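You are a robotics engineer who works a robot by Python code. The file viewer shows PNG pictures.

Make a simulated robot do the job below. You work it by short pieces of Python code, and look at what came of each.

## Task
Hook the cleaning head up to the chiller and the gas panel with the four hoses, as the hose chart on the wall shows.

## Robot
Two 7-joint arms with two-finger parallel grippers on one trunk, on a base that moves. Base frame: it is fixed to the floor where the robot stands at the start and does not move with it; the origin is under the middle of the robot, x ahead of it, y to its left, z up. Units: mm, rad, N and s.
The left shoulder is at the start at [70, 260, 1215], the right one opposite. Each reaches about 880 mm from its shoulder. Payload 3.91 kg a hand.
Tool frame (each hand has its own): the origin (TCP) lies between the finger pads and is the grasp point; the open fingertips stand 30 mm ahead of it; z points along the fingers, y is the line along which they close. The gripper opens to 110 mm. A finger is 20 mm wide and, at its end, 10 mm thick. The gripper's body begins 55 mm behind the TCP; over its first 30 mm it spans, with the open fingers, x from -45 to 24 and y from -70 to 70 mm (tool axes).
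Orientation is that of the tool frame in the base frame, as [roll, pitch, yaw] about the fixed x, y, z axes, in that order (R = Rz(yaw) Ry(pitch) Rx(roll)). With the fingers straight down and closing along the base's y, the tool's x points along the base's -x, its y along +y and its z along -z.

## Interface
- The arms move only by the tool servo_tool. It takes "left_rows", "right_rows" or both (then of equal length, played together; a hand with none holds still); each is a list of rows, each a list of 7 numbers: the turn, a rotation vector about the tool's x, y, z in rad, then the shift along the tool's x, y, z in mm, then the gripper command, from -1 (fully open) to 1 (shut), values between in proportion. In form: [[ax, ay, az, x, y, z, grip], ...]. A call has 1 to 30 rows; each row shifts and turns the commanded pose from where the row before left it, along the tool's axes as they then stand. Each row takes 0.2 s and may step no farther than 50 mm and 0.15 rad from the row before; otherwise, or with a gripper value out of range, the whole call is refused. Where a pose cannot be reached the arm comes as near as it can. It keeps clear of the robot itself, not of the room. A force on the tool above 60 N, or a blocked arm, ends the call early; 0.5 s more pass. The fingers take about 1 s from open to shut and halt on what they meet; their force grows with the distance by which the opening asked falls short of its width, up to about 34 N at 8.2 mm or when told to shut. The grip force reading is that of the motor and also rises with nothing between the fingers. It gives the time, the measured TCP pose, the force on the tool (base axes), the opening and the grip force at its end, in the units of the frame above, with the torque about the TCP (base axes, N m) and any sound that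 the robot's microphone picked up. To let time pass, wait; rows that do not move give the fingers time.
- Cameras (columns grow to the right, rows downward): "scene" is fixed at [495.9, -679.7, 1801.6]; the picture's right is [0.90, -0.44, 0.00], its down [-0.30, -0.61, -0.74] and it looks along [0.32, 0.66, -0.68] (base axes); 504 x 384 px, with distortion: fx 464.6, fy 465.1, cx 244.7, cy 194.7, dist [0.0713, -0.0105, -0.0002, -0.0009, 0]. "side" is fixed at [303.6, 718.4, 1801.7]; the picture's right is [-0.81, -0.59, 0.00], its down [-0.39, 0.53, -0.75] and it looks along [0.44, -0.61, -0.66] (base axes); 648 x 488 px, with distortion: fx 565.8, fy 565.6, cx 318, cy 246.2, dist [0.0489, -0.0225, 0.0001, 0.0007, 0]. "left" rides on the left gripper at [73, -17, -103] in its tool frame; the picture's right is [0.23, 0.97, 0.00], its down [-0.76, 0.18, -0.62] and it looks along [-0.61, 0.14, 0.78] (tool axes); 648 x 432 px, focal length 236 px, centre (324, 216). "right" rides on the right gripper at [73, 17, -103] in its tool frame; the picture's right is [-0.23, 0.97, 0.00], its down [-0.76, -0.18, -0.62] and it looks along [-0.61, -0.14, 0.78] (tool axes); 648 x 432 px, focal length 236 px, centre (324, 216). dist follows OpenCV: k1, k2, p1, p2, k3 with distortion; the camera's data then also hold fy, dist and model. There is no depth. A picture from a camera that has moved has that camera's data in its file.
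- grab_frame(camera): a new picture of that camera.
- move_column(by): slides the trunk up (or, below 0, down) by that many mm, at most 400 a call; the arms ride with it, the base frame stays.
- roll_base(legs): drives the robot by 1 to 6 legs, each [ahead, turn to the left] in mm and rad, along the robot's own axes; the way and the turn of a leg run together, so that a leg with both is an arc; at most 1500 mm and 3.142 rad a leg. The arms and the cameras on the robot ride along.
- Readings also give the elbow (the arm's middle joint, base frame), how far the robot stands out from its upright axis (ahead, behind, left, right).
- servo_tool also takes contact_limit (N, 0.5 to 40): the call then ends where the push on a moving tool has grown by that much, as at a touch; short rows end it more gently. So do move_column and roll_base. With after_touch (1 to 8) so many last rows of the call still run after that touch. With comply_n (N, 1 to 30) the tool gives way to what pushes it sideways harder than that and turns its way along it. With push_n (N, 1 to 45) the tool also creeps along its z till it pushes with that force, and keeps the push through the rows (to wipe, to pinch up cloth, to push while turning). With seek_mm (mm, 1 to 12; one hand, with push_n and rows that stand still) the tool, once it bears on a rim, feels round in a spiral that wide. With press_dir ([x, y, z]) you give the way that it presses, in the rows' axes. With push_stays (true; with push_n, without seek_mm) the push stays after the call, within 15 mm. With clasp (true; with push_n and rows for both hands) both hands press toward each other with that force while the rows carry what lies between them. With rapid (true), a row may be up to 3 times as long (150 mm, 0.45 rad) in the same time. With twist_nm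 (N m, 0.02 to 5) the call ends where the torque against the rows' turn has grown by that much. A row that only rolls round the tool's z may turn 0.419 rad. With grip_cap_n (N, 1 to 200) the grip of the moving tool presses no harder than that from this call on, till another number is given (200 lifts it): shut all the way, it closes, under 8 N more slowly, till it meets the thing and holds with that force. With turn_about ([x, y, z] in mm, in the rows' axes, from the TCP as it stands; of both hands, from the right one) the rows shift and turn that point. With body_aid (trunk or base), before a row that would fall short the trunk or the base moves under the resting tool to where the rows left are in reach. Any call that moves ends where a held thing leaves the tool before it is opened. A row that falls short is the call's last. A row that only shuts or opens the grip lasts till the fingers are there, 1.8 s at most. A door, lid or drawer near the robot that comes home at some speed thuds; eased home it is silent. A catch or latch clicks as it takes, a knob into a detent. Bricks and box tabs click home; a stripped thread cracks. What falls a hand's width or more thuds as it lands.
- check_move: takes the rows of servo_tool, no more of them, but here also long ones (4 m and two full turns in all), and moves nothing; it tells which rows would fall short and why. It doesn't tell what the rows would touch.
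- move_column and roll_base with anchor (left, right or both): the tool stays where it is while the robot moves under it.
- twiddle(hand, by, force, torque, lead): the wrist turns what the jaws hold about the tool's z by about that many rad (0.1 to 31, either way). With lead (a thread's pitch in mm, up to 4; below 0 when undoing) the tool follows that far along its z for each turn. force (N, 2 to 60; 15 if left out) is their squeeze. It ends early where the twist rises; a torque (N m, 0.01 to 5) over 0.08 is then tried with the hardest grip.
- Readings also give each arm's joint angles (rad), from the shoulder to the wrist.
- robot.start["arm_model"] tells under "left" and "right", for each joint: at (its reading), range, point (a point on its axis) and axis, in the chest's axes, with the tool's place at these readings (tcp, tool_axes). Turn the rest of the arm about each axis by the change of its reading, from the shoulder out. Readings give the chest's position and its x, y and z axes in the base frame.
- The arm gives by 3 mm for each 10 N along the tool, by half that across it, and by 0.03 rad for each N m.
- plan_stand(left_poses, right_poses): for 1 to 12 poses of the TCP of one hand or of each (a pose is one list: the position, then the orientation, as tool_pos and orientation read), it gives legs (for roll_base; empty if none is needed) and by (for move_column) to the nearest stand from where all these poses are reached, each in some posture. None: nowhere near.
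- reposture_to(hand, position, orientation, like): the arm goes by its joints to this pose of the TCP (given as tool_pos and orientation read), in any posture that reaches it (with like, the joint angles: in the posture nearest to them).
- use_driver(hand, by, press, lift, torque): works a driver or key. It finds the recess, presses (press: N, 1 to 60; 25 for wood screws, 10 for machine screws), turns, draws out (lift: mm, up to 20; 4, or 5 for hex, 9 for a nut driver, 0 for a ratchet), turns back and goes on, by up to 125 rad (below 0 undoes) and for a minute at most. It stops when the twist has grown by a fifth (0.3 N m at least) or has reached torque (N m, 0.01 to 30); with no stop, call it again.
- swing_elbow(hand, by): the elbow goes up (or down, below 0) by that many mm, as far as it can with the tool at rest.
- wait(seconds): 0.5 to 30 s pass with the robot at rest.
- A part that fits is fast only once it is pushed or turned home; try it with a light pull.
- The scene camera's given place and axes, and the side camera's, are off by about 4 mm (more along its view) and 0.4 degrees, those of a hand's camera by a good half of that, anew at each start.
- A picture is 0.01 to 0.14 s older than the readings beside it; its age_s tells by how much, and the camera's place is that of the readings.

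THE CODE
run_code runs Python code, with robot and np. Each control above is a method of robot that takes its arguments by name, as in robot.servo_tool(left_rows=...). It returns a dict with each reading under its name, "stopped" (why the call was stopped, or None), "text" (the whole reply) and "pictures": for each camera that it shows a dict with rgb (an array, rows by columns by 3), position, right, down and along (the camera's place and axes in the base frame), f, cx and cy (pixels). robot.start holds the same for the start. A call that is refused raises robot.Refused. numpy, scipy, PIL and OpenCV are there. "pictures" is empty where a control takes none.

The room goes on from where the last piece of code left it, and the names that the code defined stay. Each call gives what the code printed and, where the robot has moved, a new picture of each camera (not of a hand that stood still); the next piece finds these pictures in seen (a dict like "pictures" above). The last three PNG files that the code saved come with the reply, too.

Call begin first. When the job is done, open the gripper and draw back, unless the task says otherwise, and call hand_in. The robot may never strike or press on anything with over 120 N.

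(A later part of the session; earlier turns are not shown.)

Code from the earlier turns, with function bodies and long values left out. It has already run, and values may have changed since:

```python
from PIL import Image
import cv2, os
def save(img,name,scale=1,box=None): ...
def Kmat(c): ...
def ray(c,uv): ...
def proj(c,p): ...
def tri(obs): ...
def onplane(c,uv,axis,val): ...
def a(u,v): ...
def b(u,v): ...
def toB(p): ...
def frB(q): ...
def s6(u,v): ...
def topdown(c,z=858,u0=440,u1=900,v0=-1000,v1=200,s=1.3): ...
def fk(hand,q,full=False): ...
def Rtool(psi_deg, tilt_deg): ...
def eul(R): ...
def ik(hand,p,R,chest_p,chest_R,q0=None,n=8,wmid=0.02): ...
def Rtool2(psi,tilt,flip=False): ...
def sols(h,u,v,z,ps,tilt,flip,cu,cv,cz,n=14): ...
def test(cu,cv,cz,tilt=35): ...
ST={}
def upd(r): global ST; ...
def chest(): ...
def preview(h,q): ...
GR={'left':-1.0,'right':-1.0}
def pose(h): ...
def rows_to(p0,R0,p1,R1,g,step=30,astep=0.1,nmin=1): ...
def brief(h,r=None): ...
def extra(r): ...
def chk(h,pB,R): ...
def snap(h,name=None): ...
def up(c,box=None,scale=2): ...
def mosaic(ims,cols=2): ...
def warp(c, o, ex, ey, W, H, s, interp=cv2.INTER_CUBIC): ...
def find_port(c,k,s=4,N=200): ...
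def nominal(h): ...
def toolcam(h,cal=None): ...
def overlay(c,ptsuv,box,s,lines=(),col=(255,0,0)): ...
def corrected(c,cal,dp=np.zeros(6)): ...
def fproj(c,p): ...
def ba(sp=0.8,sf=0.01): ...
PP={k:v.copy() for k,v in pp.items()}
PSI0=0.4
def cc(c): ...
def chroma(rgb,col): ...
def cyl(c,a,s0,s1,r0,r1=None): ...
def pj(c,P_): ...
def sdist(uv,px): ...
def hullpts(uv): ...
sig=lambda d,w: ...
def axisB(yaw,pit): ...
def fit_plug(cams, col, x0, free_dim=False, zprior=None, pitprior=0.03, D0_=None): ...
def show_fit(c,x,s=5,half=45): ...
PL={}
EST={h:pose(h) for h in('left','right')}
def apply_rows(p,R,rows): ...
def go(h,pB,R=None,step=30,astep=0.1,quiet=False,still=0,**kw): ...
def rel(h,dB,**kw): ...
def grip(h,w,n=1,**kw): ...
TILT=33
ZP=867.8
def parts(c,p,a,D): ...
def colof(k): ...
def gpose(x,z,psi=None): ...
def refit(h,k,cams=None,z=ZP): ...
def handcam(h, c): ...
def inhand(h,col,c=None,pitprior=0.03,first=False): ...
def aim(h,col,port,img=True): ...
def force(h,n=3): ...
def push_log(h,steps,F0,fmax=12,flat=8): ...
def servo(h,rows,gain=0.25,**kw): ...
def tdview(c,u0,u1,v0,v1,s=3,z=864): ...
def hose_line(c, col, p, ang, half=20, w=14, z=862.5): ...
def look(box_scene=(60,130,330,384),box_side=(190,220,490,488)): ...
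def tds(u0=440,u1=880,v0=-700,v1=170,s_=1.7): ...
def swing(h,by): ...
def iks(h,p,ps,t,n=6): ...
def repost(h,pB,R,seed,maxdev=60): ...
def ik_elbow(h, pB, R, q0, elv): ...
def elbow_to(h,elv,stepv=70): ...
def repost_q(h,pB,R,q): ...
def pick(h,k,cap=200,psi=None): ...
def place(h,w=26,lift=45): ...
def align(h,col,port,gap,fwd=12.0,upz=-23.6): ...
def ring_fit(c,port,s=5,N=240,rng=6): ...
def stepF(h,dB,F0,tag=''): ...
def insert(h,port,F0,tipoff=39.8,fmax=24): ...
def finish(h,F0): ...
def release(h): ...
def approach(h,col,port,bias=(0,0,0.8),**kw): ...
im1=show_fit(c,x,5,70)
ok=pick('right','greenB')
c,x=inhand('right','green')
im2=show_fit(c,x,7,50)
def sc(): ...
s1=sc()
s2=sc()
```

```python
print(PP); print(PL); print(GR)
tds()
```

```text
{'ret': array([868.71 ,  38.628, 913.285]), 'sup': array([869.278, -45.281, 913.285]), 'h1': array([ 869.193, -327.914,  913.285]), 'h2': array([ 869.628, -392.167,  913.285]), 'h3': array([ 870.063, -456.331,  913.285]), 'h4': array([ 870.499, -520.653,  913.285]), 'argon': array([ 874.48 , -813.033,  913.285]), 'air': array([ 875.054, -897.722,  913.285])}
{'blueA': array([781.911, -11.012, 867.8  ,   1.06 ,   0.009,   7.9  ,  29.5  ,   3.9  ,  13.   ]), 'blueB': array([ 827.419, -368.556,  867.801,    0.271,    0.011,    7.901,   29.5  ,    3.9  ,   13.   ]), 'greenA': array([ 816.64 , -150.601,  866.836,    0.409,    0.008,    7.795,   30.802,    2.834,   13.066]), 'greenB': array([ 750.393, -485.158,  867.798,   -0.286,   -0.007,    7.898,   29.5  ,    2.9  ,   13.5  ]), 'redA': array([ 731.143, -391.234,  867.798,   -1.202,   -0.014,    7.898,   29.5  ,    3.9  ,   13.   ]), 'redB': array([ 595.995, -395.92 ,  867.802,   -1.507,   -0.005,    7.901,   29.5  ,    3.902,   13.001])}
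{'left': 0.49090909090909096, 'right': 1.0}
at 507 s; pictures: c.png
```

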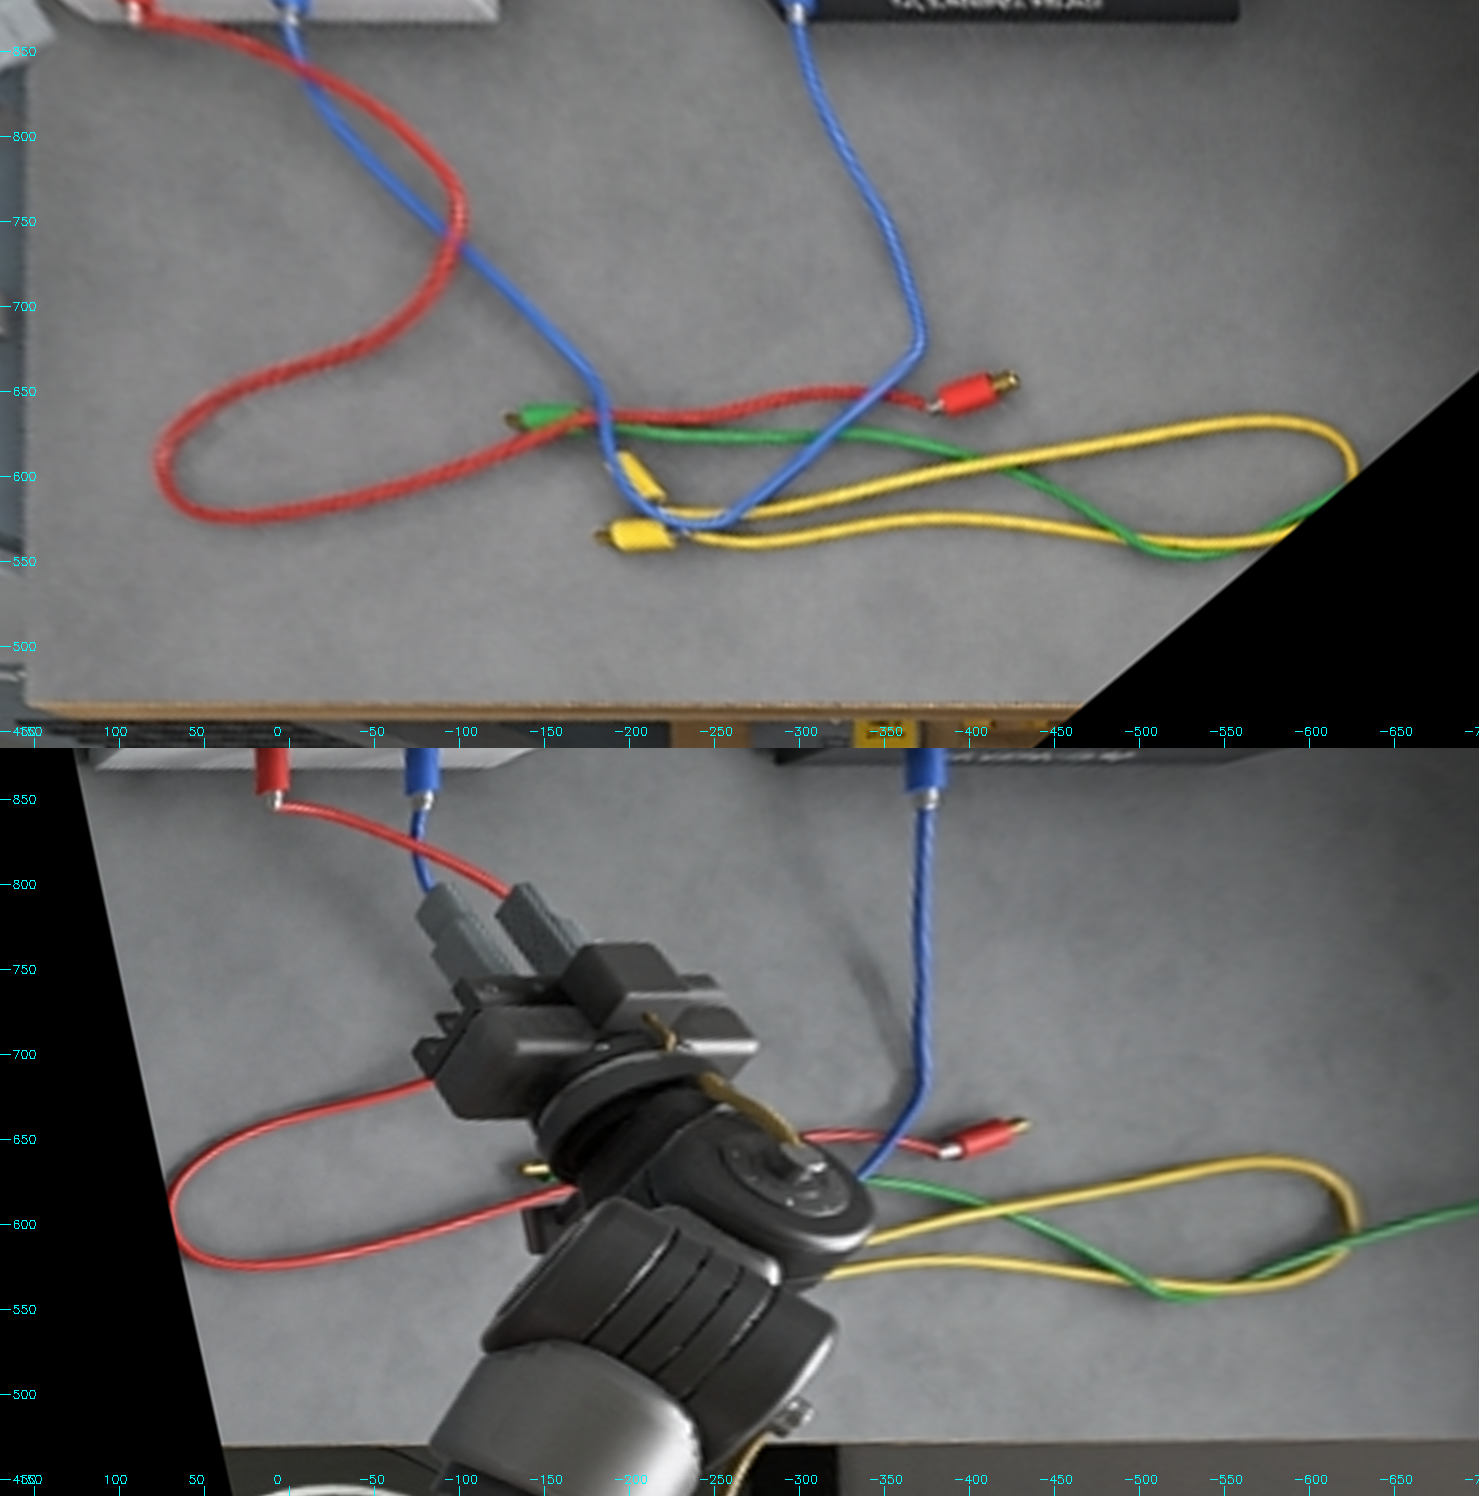

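```python
h='right'
iks(h,[790,-813,938],PSI0,TILT)
iks(h,[845,-813,938],PSI0,TILT)
r=go(h,[720,-860,940],Rtool(-8,34),step=15,contact_limit=7,still=2)
if not r['stopped']:
    r=go(h,[790,-815,940],Rtool(PSI0,TILT),step=15,contact_limit=7,still=2)
c=snap(h);Image.fromarray(c['rgb']).resize((1296,864)).save('a.png')
tds(v0=-1000,v1=0,s_=1.5)
```

```text
right [790, -813, 938] 0.4 33 0.64 [ 0.88  0.83 -1.01  1.31 -0.82 -0.54  1.6 ] [ 428. -914. 1189.]
right [790, -813, 938] 0.4 33 0.58 [ 0.51  0.3   0.28  1.3  -0.89 -1.17  0.58] [ 404. -773. 1051.]
right [845, -813, 938] 0.4 33 0.67 [ 0.69  0.43 -0.07  1.01 -0.79 -0.95  0.72] [ 448. -807. 1104.]
right [845, -813, 938] 0.4 33 0.65 [ 0.94  0.68 -0.9   1.   -0.82 -0.51  1.38] [ 467. -869. 1183.]
right t=511.0 B=[ 718.2 -858.7  938.2] psi=-7.9 tilt=34.0 roll=-0.0 F=[-0.4  1.7 -0.2] w=14.3 gf=34.3 q=[ 0.33  0.42  0.32  1.53 -1.12 -1.14  0.99] el=[ 345. -816. 1037.] stop=None
right t=514.9 B=[ 790.1 -815.3  938.8] psi=0.1 tilt=33.2 roll=0.2 F=[-0.4  0.8 -0.2] w=14.3 gf=34.1 q=[ 0.52  0.4   0.13  1.28 -0.97 -1.07  0.8 ] el=[ 404. -804. 1065.] stop=None
at 515 s; pictures: scene, right, side, a.png, c.png
```

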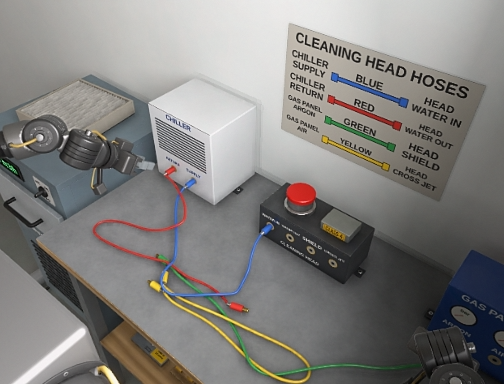

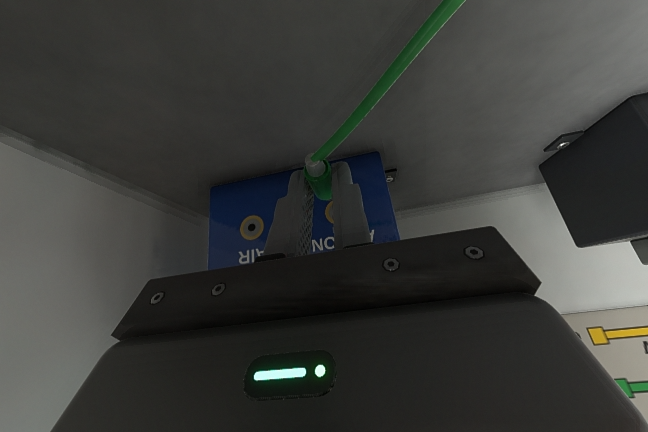

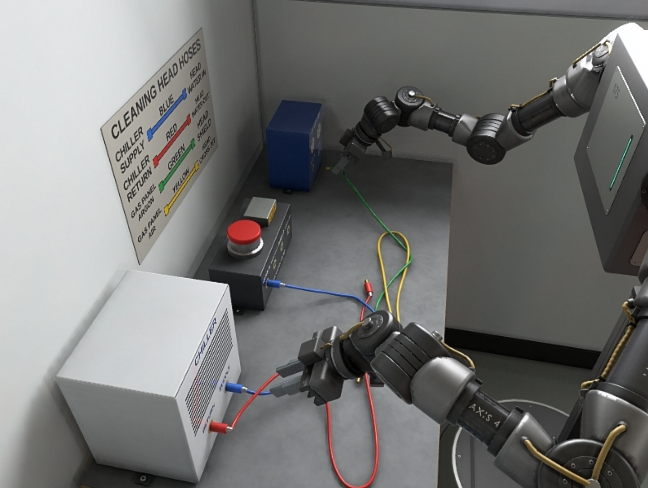

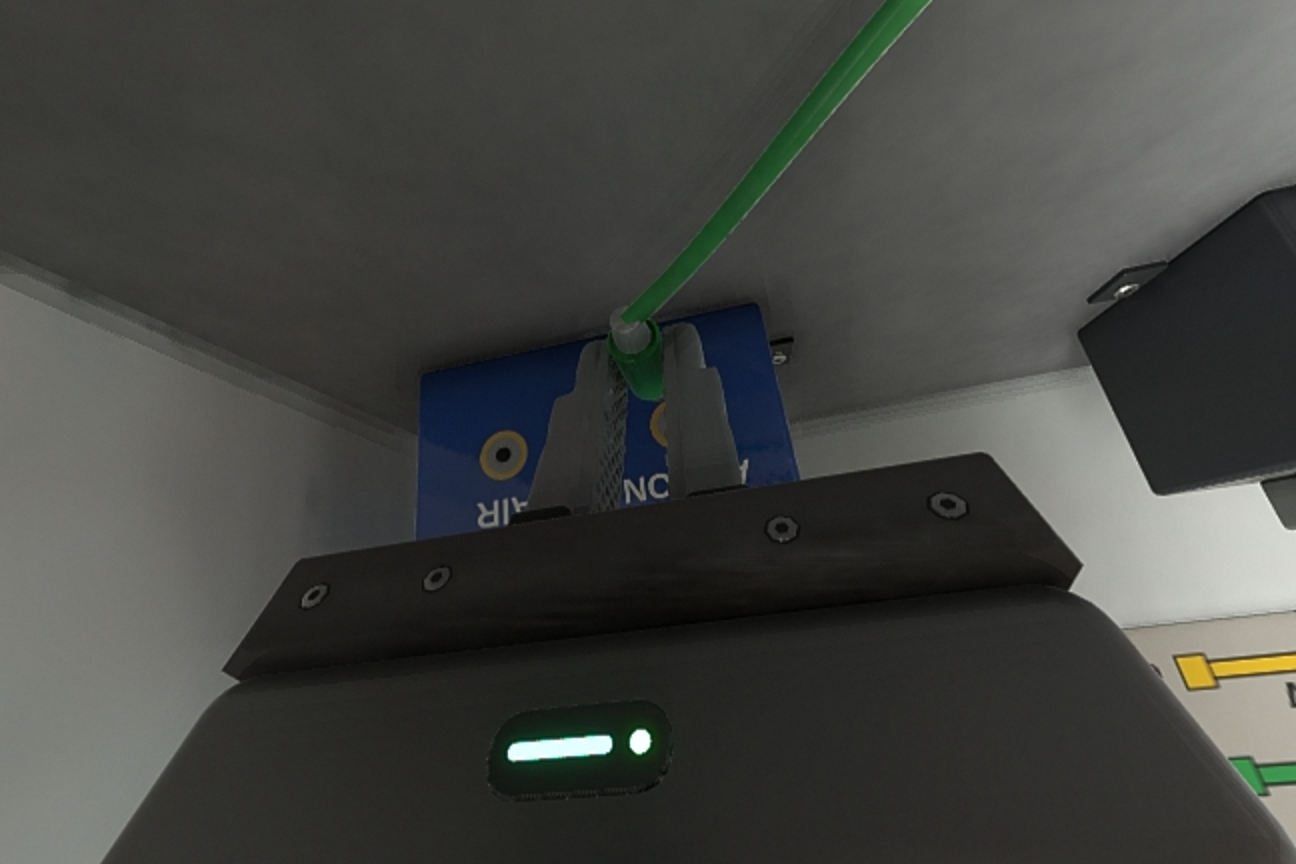

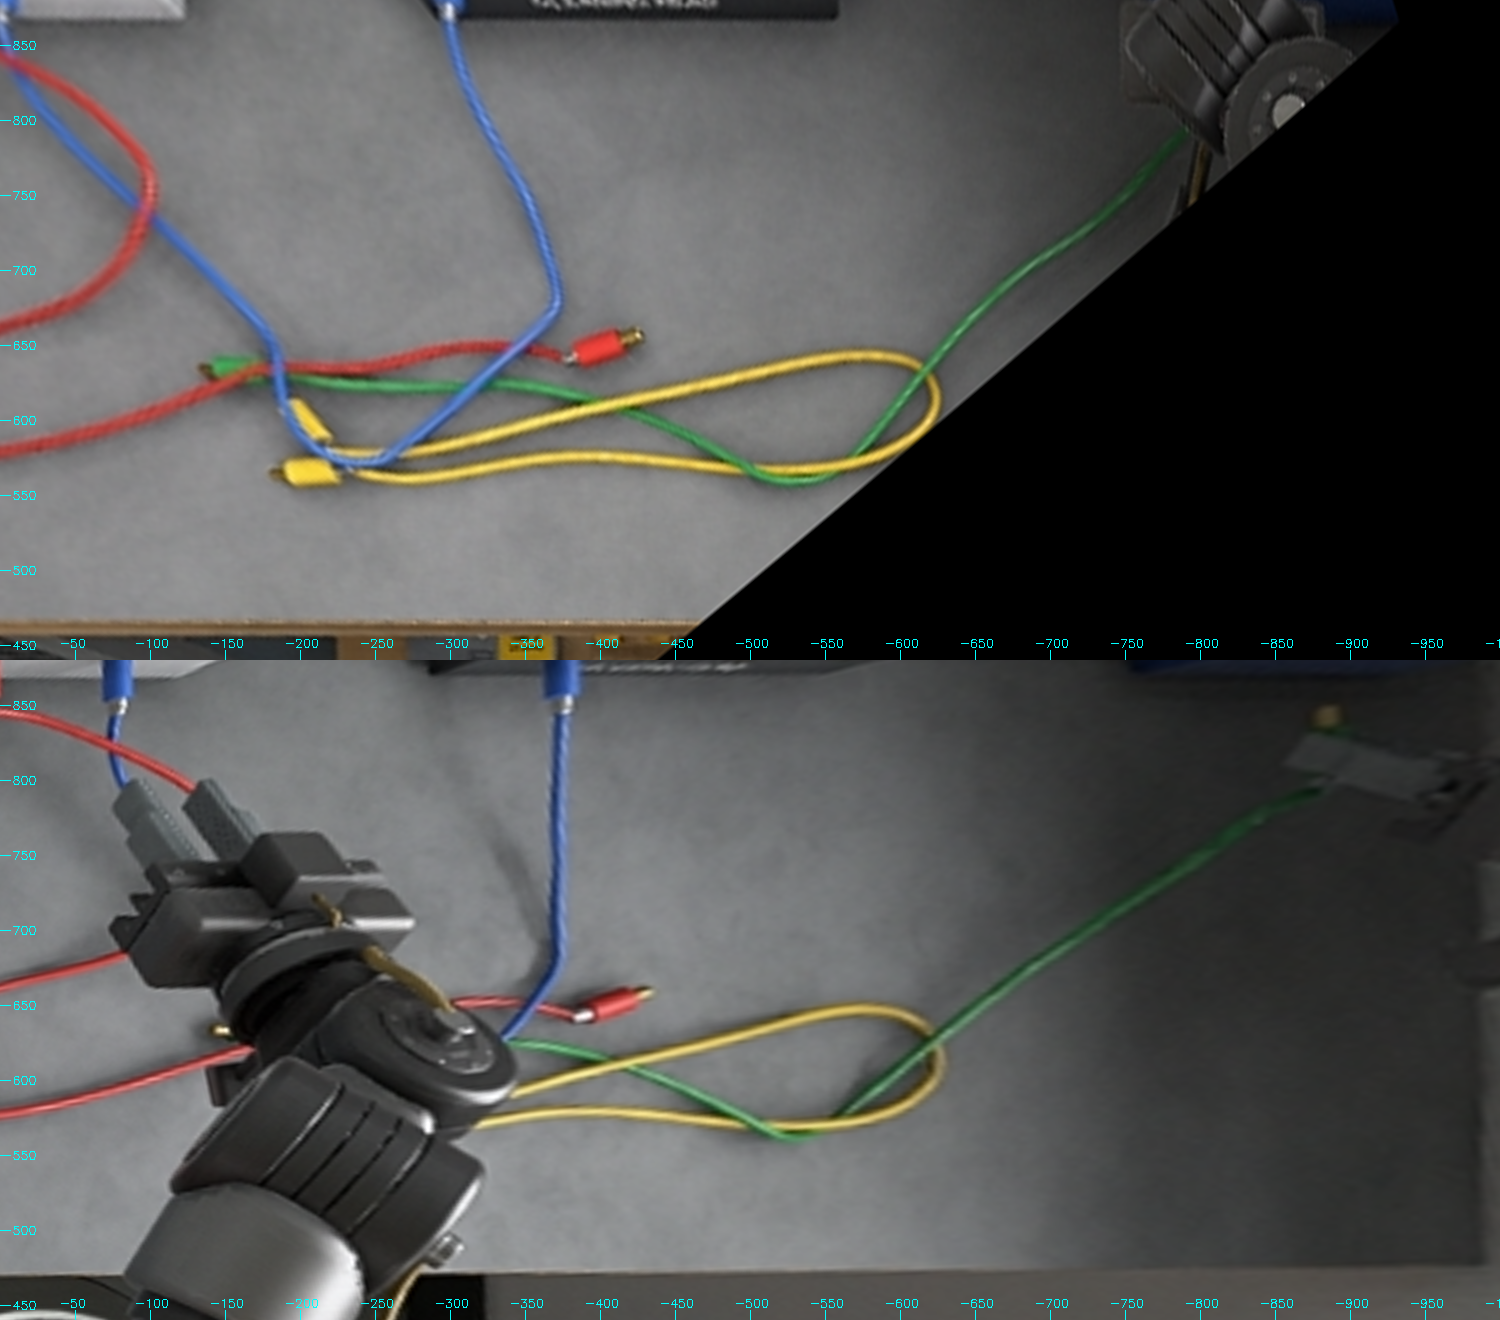

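```python
h='right'
GV=[]
GV.append(handcam(h,snap(h)))
for p in ([800,-770,940],[810,-855,940],[780,-880,940],[810,-813,938]):
    r=go(h,p,step=15,contact_limit=7,still=3)
    if r['stopped']: break
    GV.append(handcam(h,snap(h)))
ims=[]
for c in GV:
    im=warp(c,[874.8,-855,905],[0,-1,0],[0,0,-1],800,480,4)
    ims.append(Image.fromarray(np.clip(im.astype(float)*1.8,0,255).astype(np.uint8)))
mosaic(ims,2).save('a.png')
```

```text
right t=517.5 B=[ 800.7 -769.5  941.3] psi=0.1 tilt=33.2 roll=0.2 F=[ 0.1 -1.2 -0.2] w=14.3 gf=34.4 q=[ 0.53  0.35  0.06  1.31 -0.91 -1.13  0.82] el=[ 414. -783. 1062.] stop=None
right t=521.7 B=[ 811.  -853.9  941.6] psi=0.1 tilt=33.2 roll=0.1 F=[-1.3  1.3  0. ] w=14.3 gf=34.1 q=[ 0.6   0.46  0.11  1.11 -0.91 -0.99  0.7 ] el=[ 419. -821. 1090.] stop=None
right t=524.0 B=[ 781.3 -880.8  939.4] psi=0.1 tilt=33.2 roll=0.1 F=[-0.1  1.2 -0.1] w=14.3 gf=34.5 q=[ 0.53  0.5   0.19  1.18 -1.01 -0.98  0.75] el=[ 398. -839. 1084.] stop=None
right t=527.8 B=[ 809.3 -812.1  936.6] psi=0.2 tilt=33.1 roll=0.1 F=[ 0.3  0.3 -0.1] w=14.3 gf=34.8 q=[ 0.57  0.41  0.07  1.2  -0.89 -1.04  0.75] el=[ 418. -805. 1076.] stop=None
at 528 s; pictures: scene, right, side, a.png
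```

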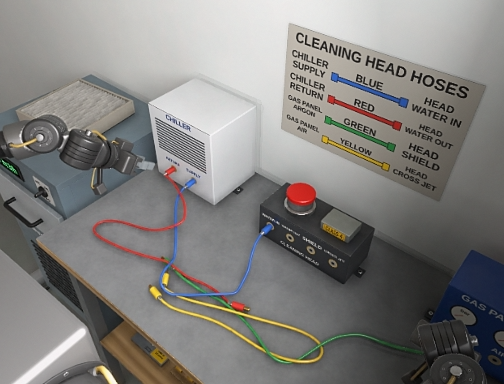

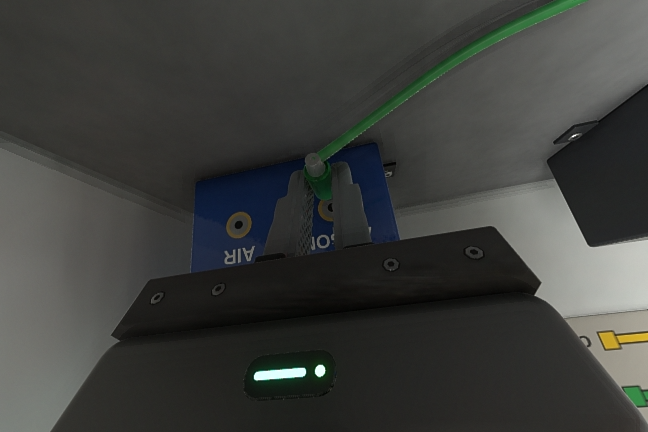

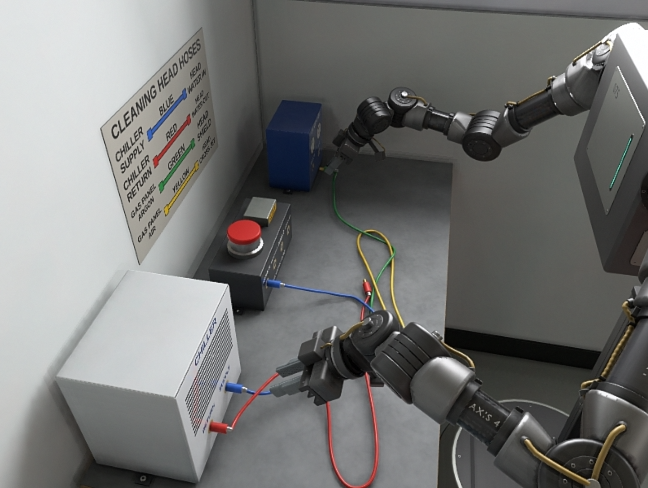

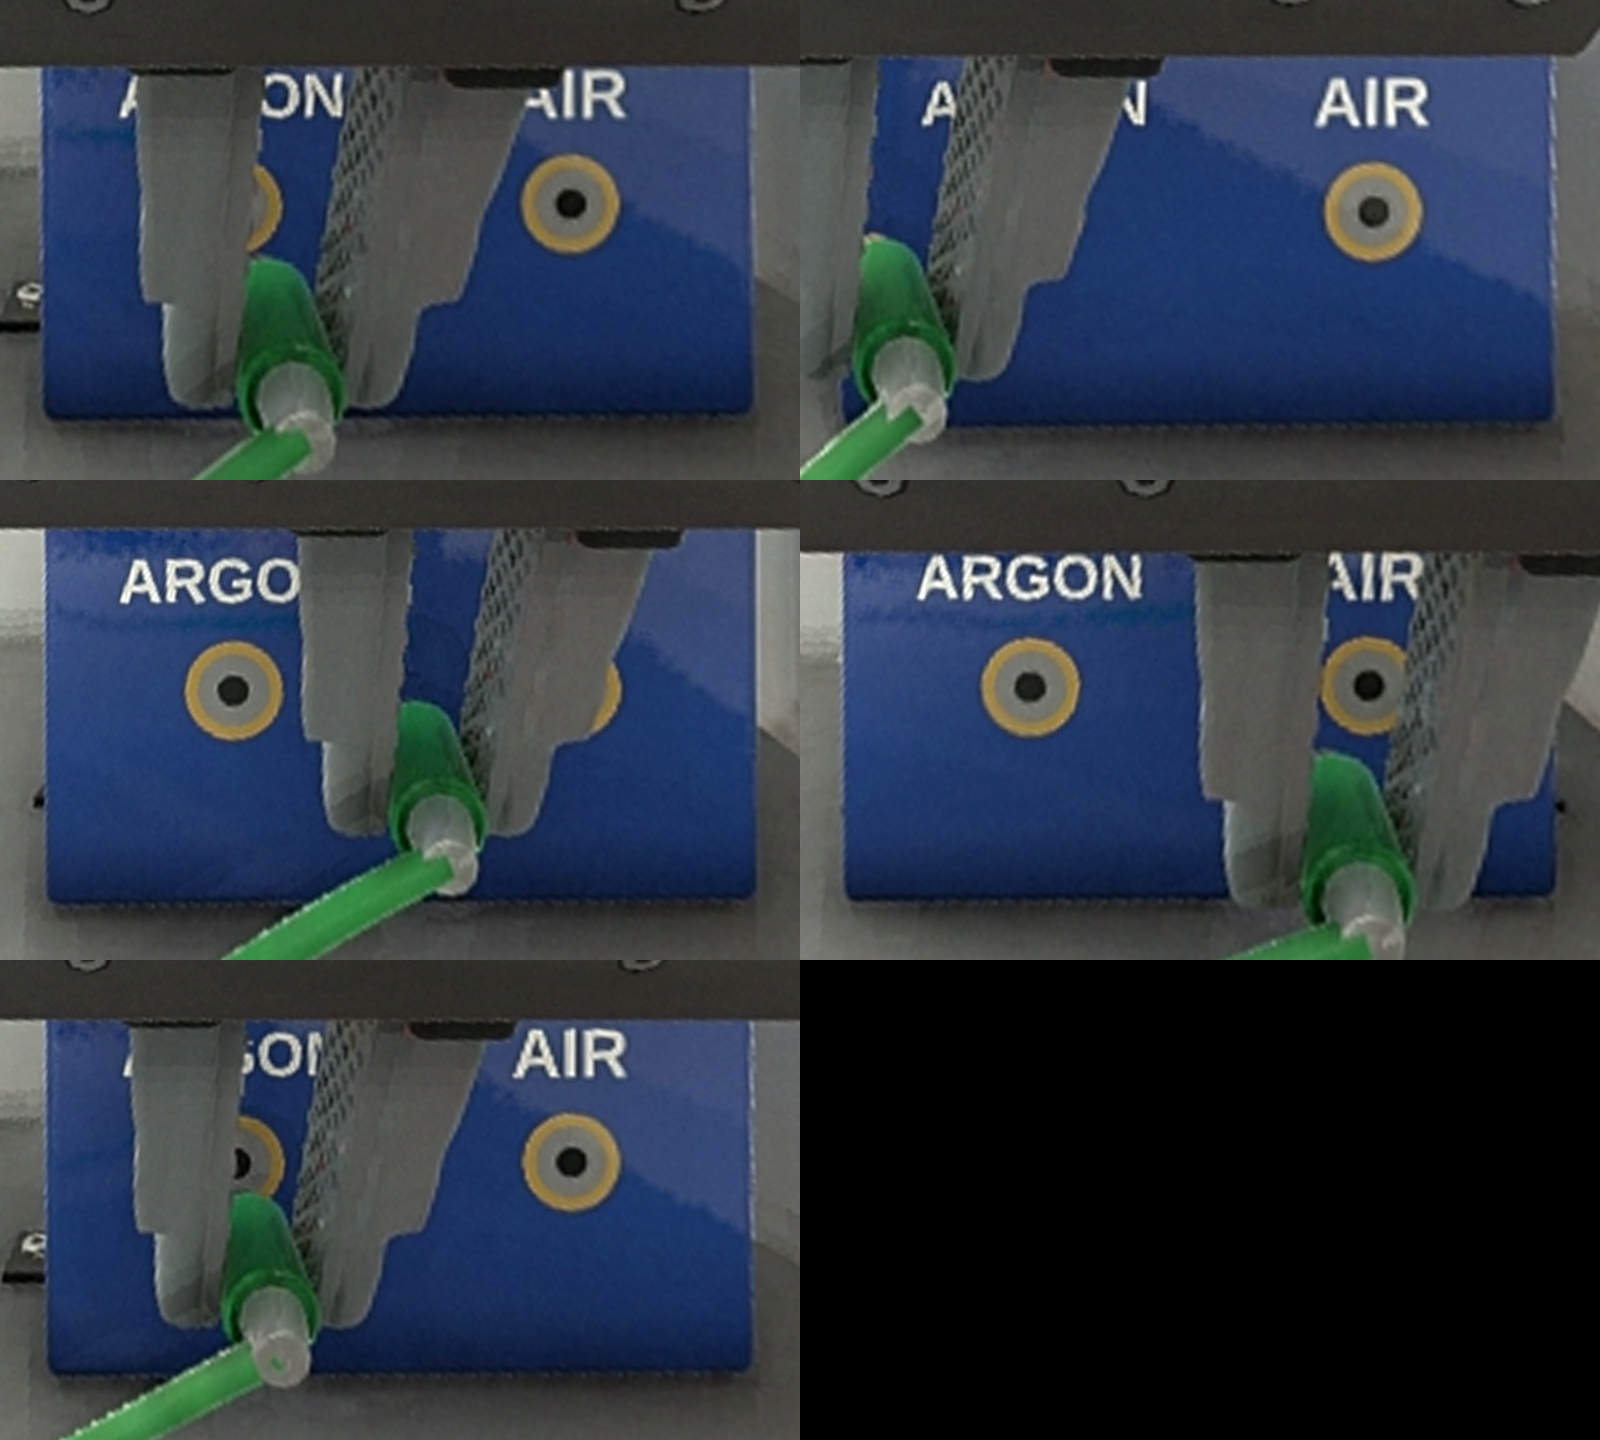

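```python
PP['argon'][0]=872.5;PP['air'][0]=873.0
PP['argon'][1]=-813.4;PP['air'][1]=-897.8
h='right'
c,x=inhand(h,'green')
show_fit(c,x,7,50).save('b.png')
d=approach(h,'green','argon',fwd=13.0)
print(d);brief(h)
```

```text
in hand: fwd 12.6 lat -1.0 up -23.7 dyaw -4.0 pitch -2.4
port seen [ 872.5   -812.9    914.585] tip [ 851.066 -812.478  914.05 ] d [21.434 -0.491  0.535]
port seen [ 872.5   -812.1    914.385] tip [ 862.5   -812.97   915.385] d [10.     0.828 -1.   ]
port seen [ 872.5   -811.9    913.785] tip [ 866.5   -812.142  915.185] d [ 6.   0.2 -1.4]
[-0.   0.2 -0.6]
right t=530.3 B=[ 824.3 -812.6  937.8] psi=0.2 tilt=33.1 roll=0.1 F=[ 0.2  0.7 -0.6] w=14.3 gf=33.8 q=[ 0.61  0.41  0.04  1.13 -0.84 -1.02  0.71] el=[ 430. -804. 1086.] stop=None
at 530 s; pictures: scene, right, side, b.png, a.png
```

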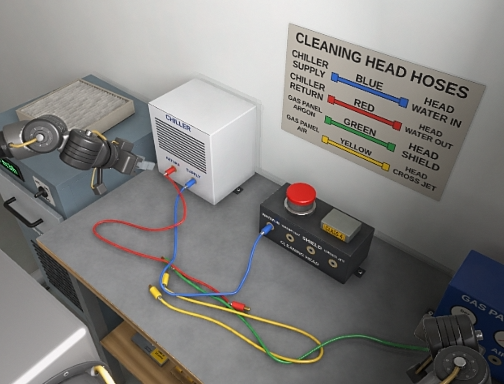

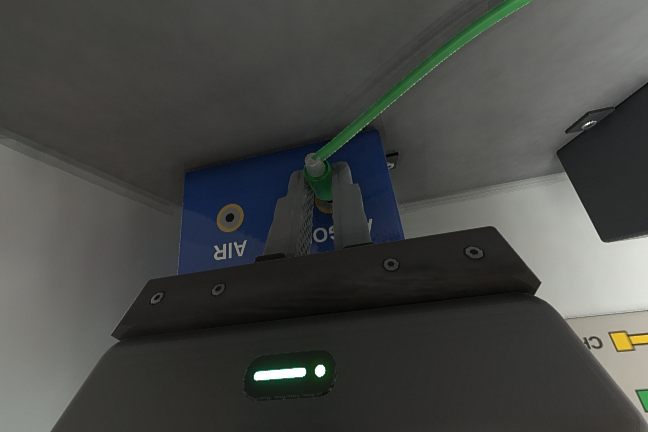

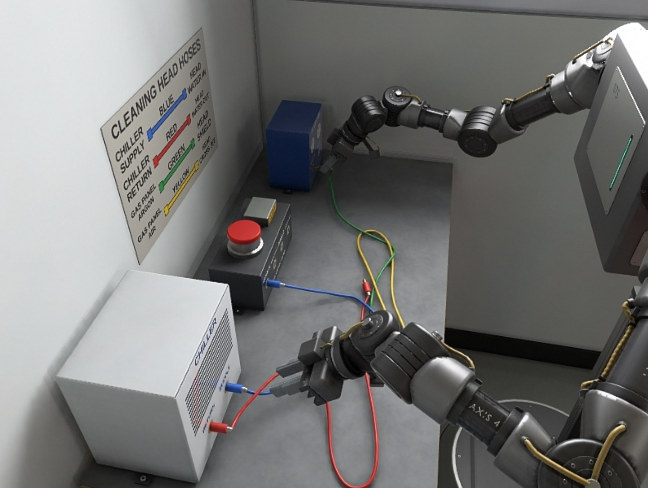

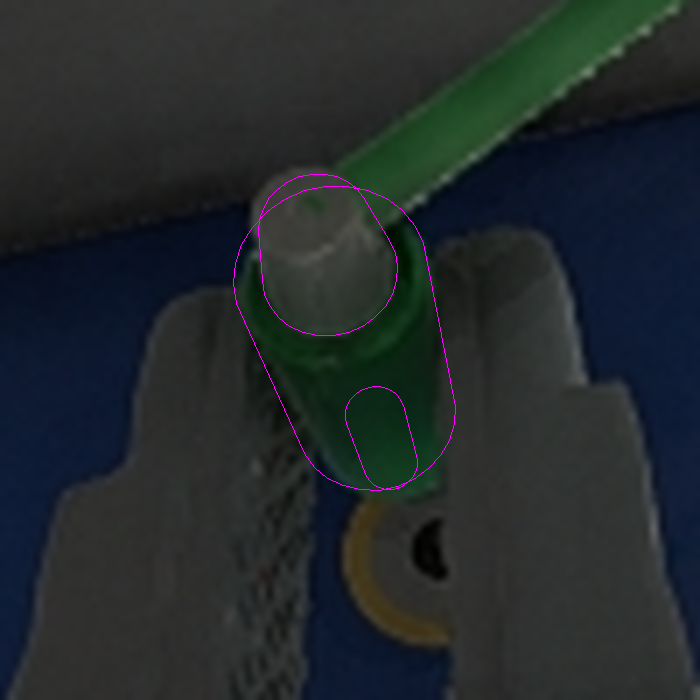

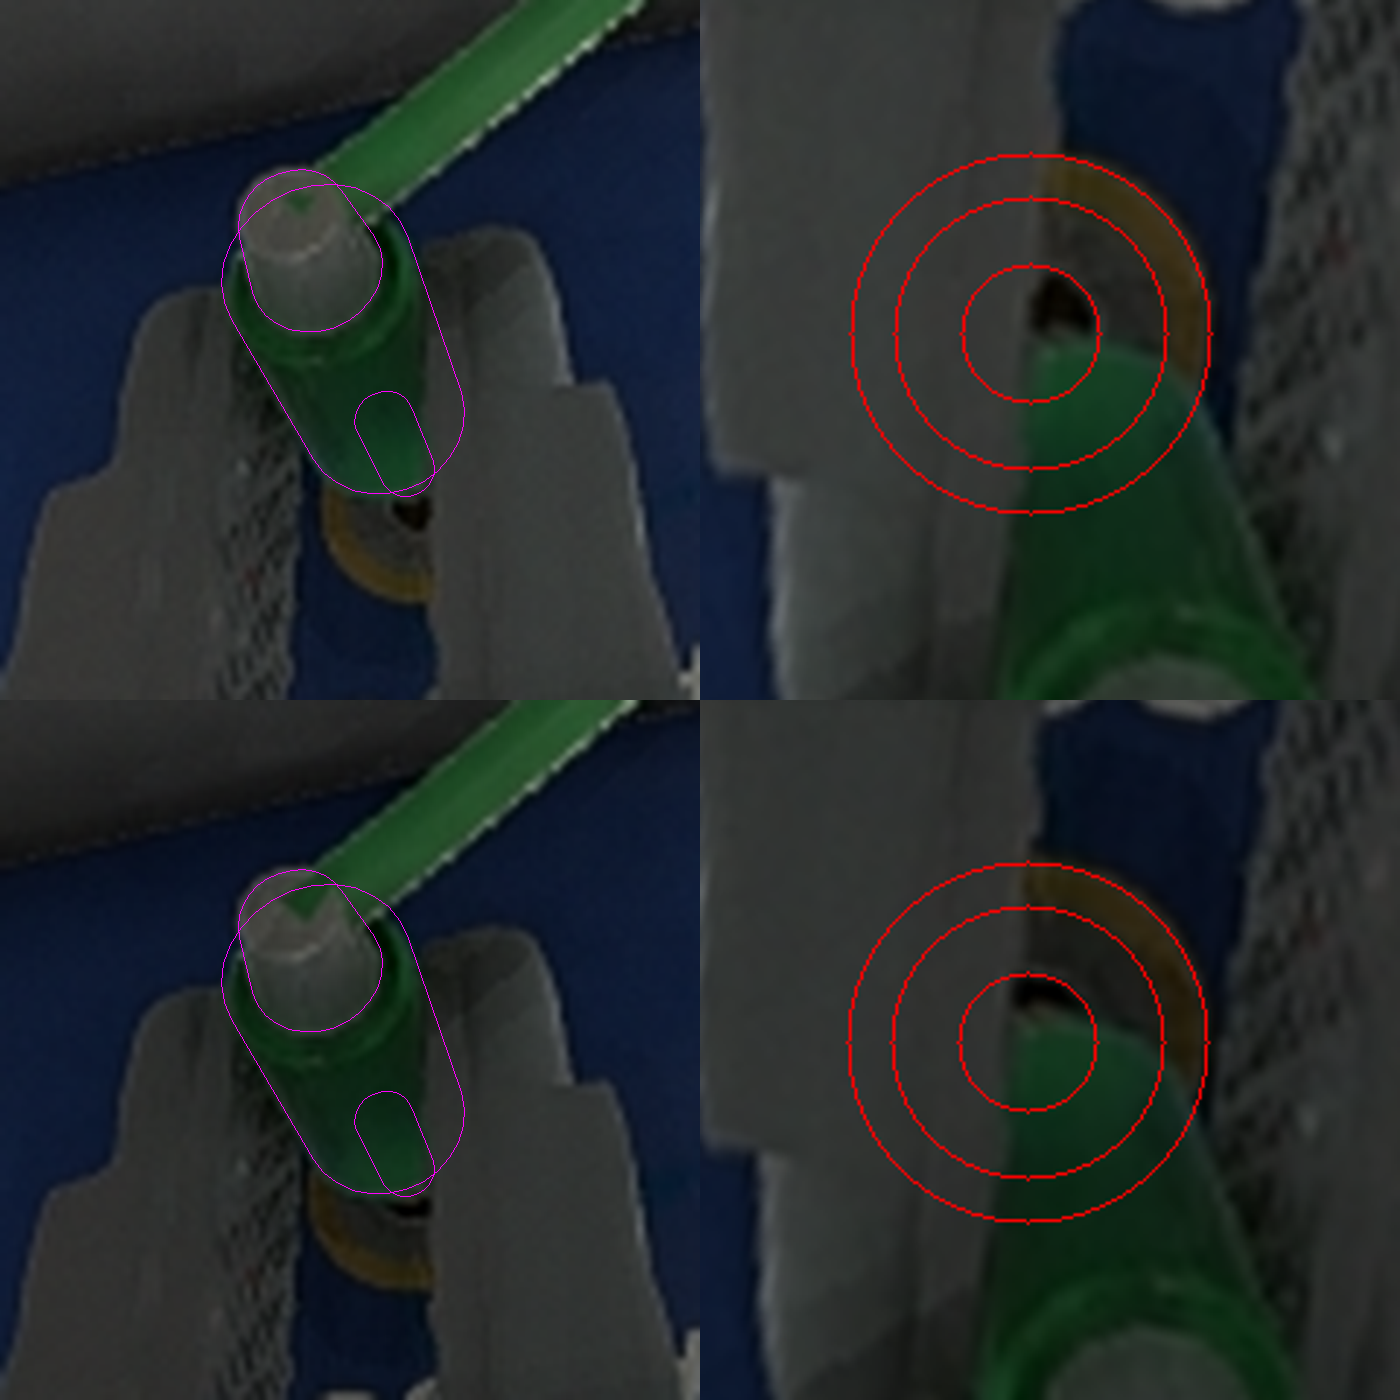

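```python
from scipy.optimize import least_squares
from scipy.ndimage import map_coordinates
def ring_edges(c,port,p0=None,s=8,R0=None,it=3):
    N=int(44*s);im=warp(c,PP[port],[0,-1,0],[0,0,-1],N,N,s);f=im.astype(np.float32)
    Y=(f[...,0]+f[...,1])/2-f[...,2]
    ctr=np.zeros(2) if p0 is None else np.array(p0,float)
    for _ in range(it):
        pts=[]
        for a in np.radians(np.arange(0,360,4)):
            rr=np.arange(7,15.5,0.1);xs=(ctr[0]+rr*np.cos(a))*s+(N-1)/2;ys=(ctr[1]+rr*np.sin(a))*s+(N-1)/2
            y=map_coordinates(Y,[ys,xs],order=1);k=y.argmax()
            rgb=np.array([map_coordinates(f[...,i],[[ys[k]],[xs[k]]],order=1)[0] for i in range(3)])
            if not(rgb[0]>rgb[1]>rgb[2] and y[k]>0.3*rgb[0] and 9<rr[k]<12.8): continue
            w=(y>(y[k]+max(y[-1],y[0]))/2)
            lo=k
            while lo>0 and w[lo-1]: lo-=1
            hi=k
            while hi<len(rr)-1 and w[hi+1]: hi+=1
            if lo==0 or hi==len(rr)-1 or not 2<rr[hi]-rr[lo]<4.2: continue
            rm=(rr[lo]+rr[hi])/2;pts.append(ctr+rm*np.array([np.cos(a),np.sin(a)]))
        pts=np.array(pts)
        if R0 is None:
            o=least_squares(lambda x:np.hypot(*(pts-x[:2]).T)-x[2],np.r_[ctr,10.8],loss='soft_l1',f_scale=0.2);ctr=o.x[:2];R=o.x[2]
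        else:
            o=least_squares(lambda x:np.hypot(*(pts-x[:2]).T)-R0,ctr,loss='soft_l1',f_scale=0.2);ctr=o.x;R=R0
    im=np.clip(im.astype(float)*1.8,0,255).astype(np.uint8)
    for r_ in(3.8,R-1.5,R+1.5): cv2.circle(im,tuple(int(v) for v in np.round(ctr*s+(N-1)/2)),int(r_*s),(255,0,0),1)
    P=PP[port]+np.array([0,-ctr[0],-ctr[1]]);print(port,P,'R',round(R,2),'n',len(pts))
    return P,im
h='right'
c=handcam(h,snap(h));ims=[]
for cv_,p in [(GV[0],'air'),(GV[1],'air'),(GV[2],'argon'),(GV[3],'argon'),(GV[4],'air'),(c,'air')]:
    ims.append(Image.fromarray(ring_edges(cv_,p)[1]))
for cv_ in (GV[4],c):
    ims.append(Image.fromarray(ring_edges(cv_,'argon',R0=10.7)[1]))
mosaic(ims,4).save('a.png')
print(toB(EST[h][0]))
```

```text
air [ 873.    -896.653  914.722] R 10.07 n 90
air [ 873.    -896.847  912.789] R 10.05 n 90
argon [ 872.5   -813.753  913.294] R 10.24 n 90
argon [ 872.5  -813.22  914.06] R 10.19 n 90
air [ 873.    -896.794  915.185] R 10.05 n 90
air [ 873.    -895.367  914.697] R 10.09 n 90
argon [ 872.5   -813.084  914.783] R 10.7 n 31
argon [ 872.5   -811.961  914.048] R 10.7 n 25
[ 825.251 -812.43   938.785]
at 530 s; pictures: a.png
```

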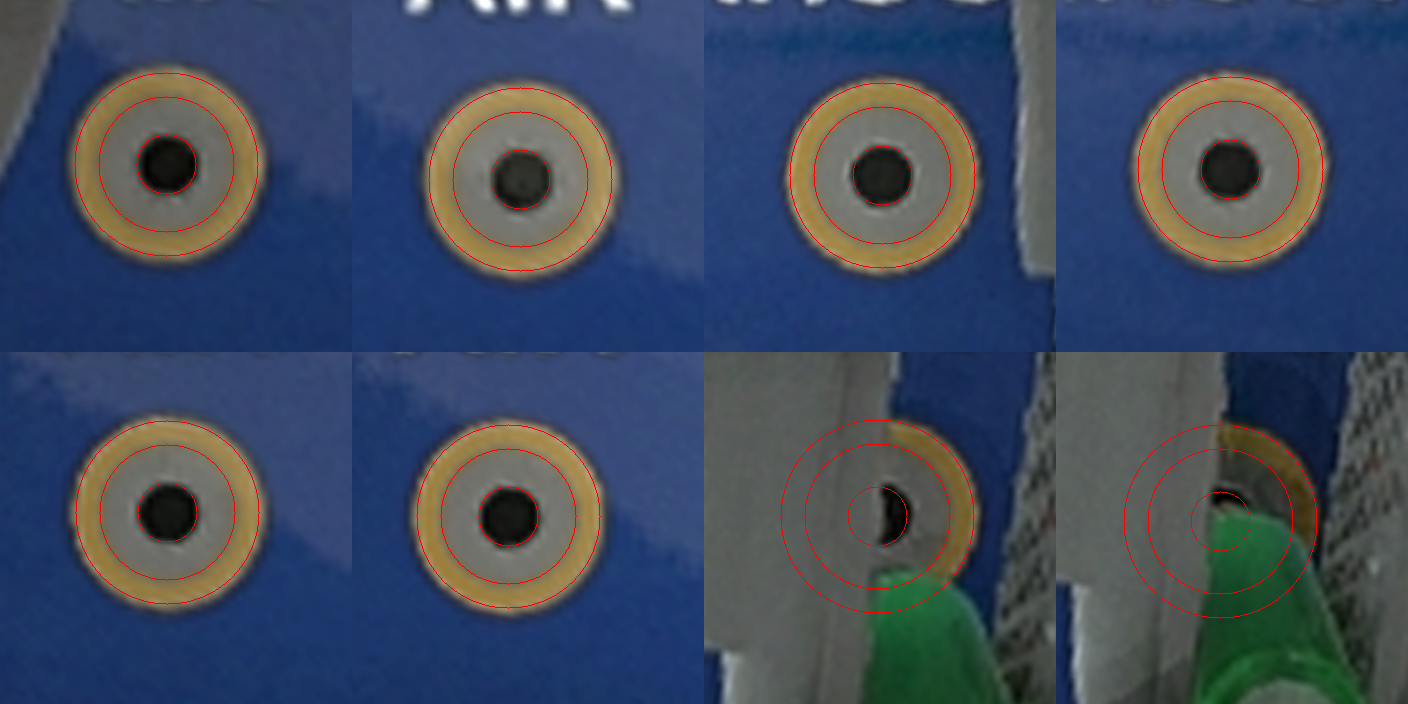

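```python
h='right'
P,_=ring_edges(c,'argon',R0=10.15)
rel(h,[0,-0.3,0],step=2,still=3,gain=0,quiet=True)
F0=force(h,5);print(F0)
ok=insert(h,'argon',F0,tipoff=41.2)
if ok: held=finish(h,F0)
c=snap(h);up(c,(230,110,420,270),5).save('a.png')
```

```text
argon [ 872.5   -812.417  914.454] R 10.15 n 27
[-0.295 -0.416  0.   ]
0 cmd [ 826.8 -812.7  938.8] meas [ 827.3 -813.5  940. ] F [-0.3  1.1  0.1] w 14.3
1 cmd [ 828.3 -812.7  938.8] meas [ 828.3 -814.7  939.2] F [ 0.1  1.2 -0.4] w 14.3
2 cmd [ 829.8 -812.7  938.8] meas [ 829.8 -814.1  938.3] F [ 0.5  0.9 -0.2] w 14.3
3 cmd [ 831.3 -812.7  938.8] meas [ 832.4 -813.3  938.8] F [-0.9  2.1 -2.3] w 14.3
4 cmd [ 832.8 -812.4  938.4] meas [ 832.2 -812.4  937.4] F [-3.1  1.2 -0.7] w 14.3
5 cmd [ 834.3 -812.4  938.4] meas [ 832.2 -812.4  937.4] F [-2.4  0.7 -1.4] w 14.3
6 cmd [ 835.8 -812.3  938.4] meas [ 832.8 -812.4  937.4] F [-5.2  0.8 -0.3] w 14.3
7 cmd [ 837.3 -812.3  938.4] meas [ 835.4 -811.7  938.1] F [-2.7 -0.6 -1.1] w 14.3
8 cmd [ 838.8 -812.3  938.4] meas [ 835.9 -812.8  938. ] F [-3.9  0.9 -0.3] w 14.3
9 cmd [ 840.3 -812.3  938.4] meas [ 836.9 -811.9  938.3] F [-5.9  0.5 -1. ] w 14.3
10 cmd [ 841.8 -812.3  938.4] meas [ 836.8 -813.2  938. ] F [-8.6 -0.3  0.4] w 14.3
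11 cmd [ 843.3 -812.3  938.4] meas [ 837.3 -813.3  938.1] F [-11.9   0.5  -1.6] w 14.3
12 cmd [ 844.8 -812.3  938.2] meas [ 837.3 -813.3  938.1] F [-10.7   0.5  -1.1] w 14.3
13 cmd [ 846.3 -812.3  938.2] meas [ 839.6 -811.8  938.5] F [-14.4   0.7   0.1] w 14.3
  >> heard: snap
14 cmd [ 847.8 -812.3  938.2] meas [ 840.9 -813.7  939.1] F [-10.8   0.4   0. ] w 14.3
SNAP at depth 9.6
seat cmd [ 849.  -812.3  938.2] meas [ 841.1 -813.8  939.2] F [-11.6   2.7   0.6] w 14.3
seat cmd [ 850.2 -812.2  938.2] meas [ 841.3 -813.7  939.2] F [-16.    1.4   0.6] w 14.3
seat cmd [ 851.4 -812.2  938.2] meas [ 841.3 -813.6  939.3] F [-18.8   2.9  -0.1] w 14.3
ease cmd [ 843.8 -812.3  938.2] meas [ 841.  -813.7  938.9] F [-3.8  2.2 -1.9] w 14.3
pull cmd [ 842.3 -812.3  938.2] meas [ 841.  -813.6  938.7] F [ 2.9  0.9 -0.2] w 14.3
pull cmd [ 840.8 -812.3  938.2] meas [ 840.9 -813.6  938.6] F [ 6.9  0.8 -0.2] w 14.3
held True
neutral cmd [ 843.3 -812.3  938.2] meas [ 840.9 -813.7  938.8] F [-0.2  0.8 -0.5] w 14.3
at 559 s; pictures: scene, right, side, a.png
```

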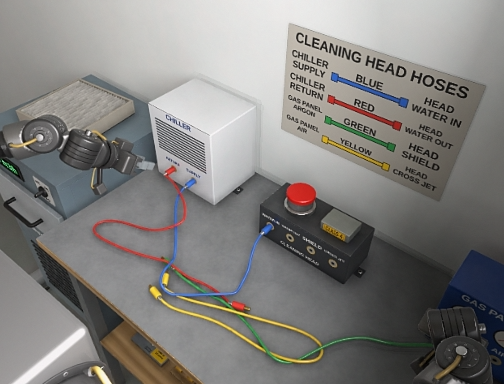

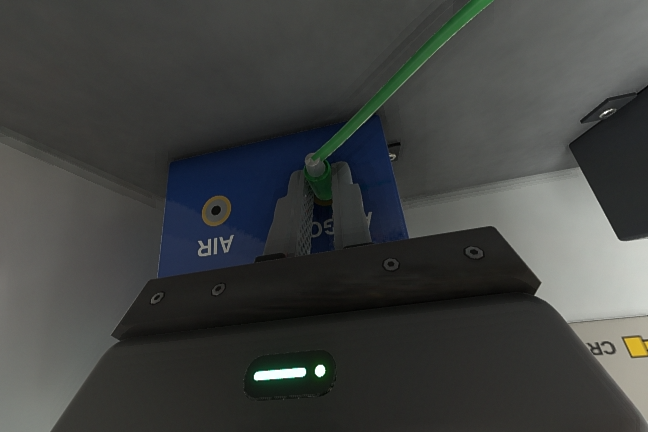

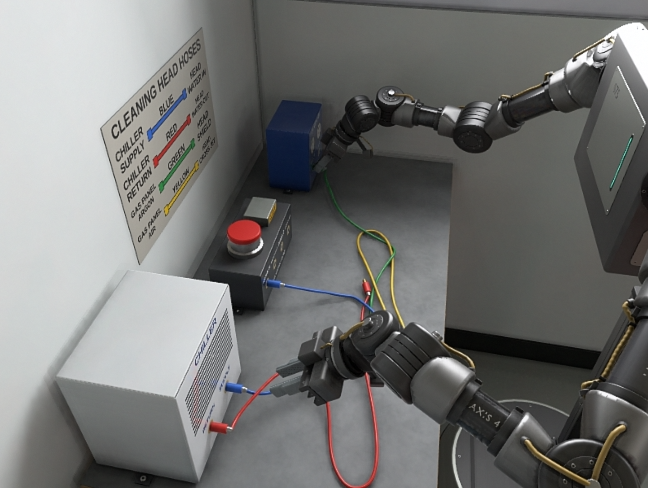

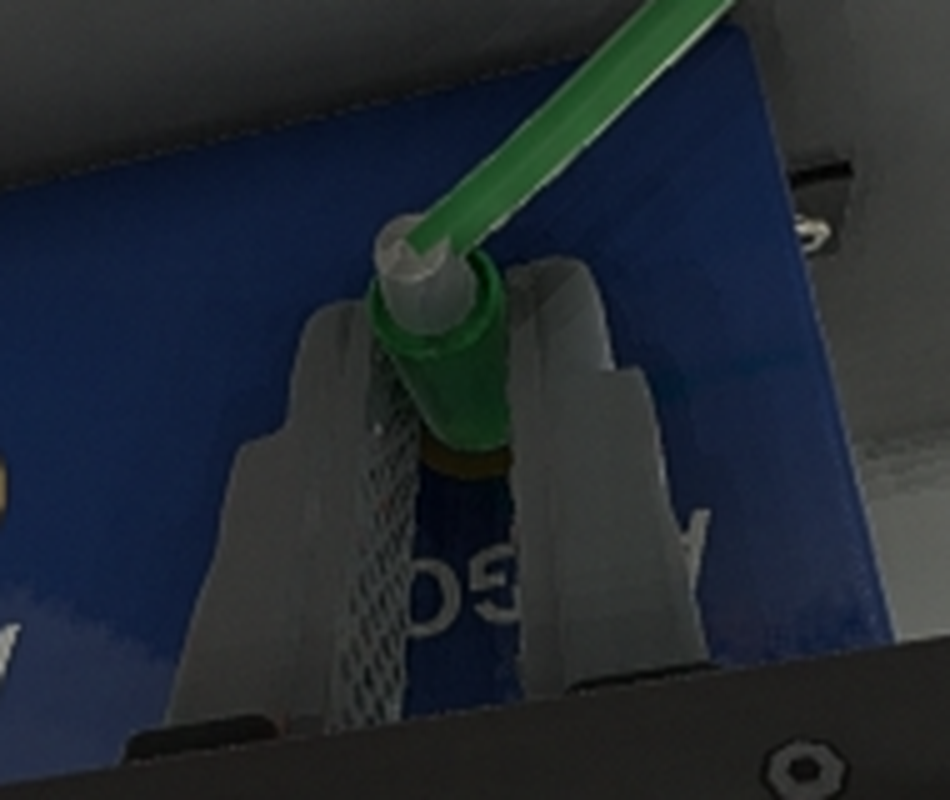

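```python
h='right'
c=release(h);up(c,(200,80,450,280),4).save('a.png')
go(h,[740,-720,1010],Rtool(15,42),step=25,still=1)
go(h,[680,-480,1000],Rtool(30,45),step=25,still=2)
c=cc(snap(h));tdview(c,480,800,-720,-100,2.2,862).save('b.png')
tds(v0=-800,v1=130,s_=1.6)
```

```text
right t=559.7 B=[ 841.3 -813.5  938.6] psi=0.3 tilt=33.1 roll=-0.2 F=[-0.6  0.1 -1. ] w=32.4 gf=0.1 q=[ 0.67  0.4  -0.01  1.03 -0.77 -0.99  0.66] el=[ 446. -801. 1096.] stop=None
right t=562.6 B=[ 792.7 -813.2  981.3] psi=0.3 tilt=33.1 roll=-0.2 F=[0.9 0.7 0. ] w=32.4 gf=0.0 q=[ 0.59  0.36  0.24  1.32 -1.18 -1.2   0.9 ] el=[ 426. -792. 1072.] stop=None
right t=564.2 B=[ 742.  -724.2 1010.6] psi=15.1 tilt=41.5 roll=-0.1 F=[ 0.6  0.3 -0.8] w=32.4 gf=0.0 q=[ 0.47  0.4   0.12  1.7  -1.45 -0.98  1.22] el=[ 389. -804. 1053.] stop=None
right t=567.1 B=[ 677.  -478.7 1002. ] psi=30.3 tilt=45.0 roll=-0.0 F=[-1.3 -0.1 -0.6] w=32.4 gf=0.0 q=[ 0.52  0.31 -0.55  1.94 -1.19 -1.09  1.45] el=[ 409. -755. 1045.] stop=None
at 567 s; pictures: scene, right, side, a.png, b.png, c.png
```

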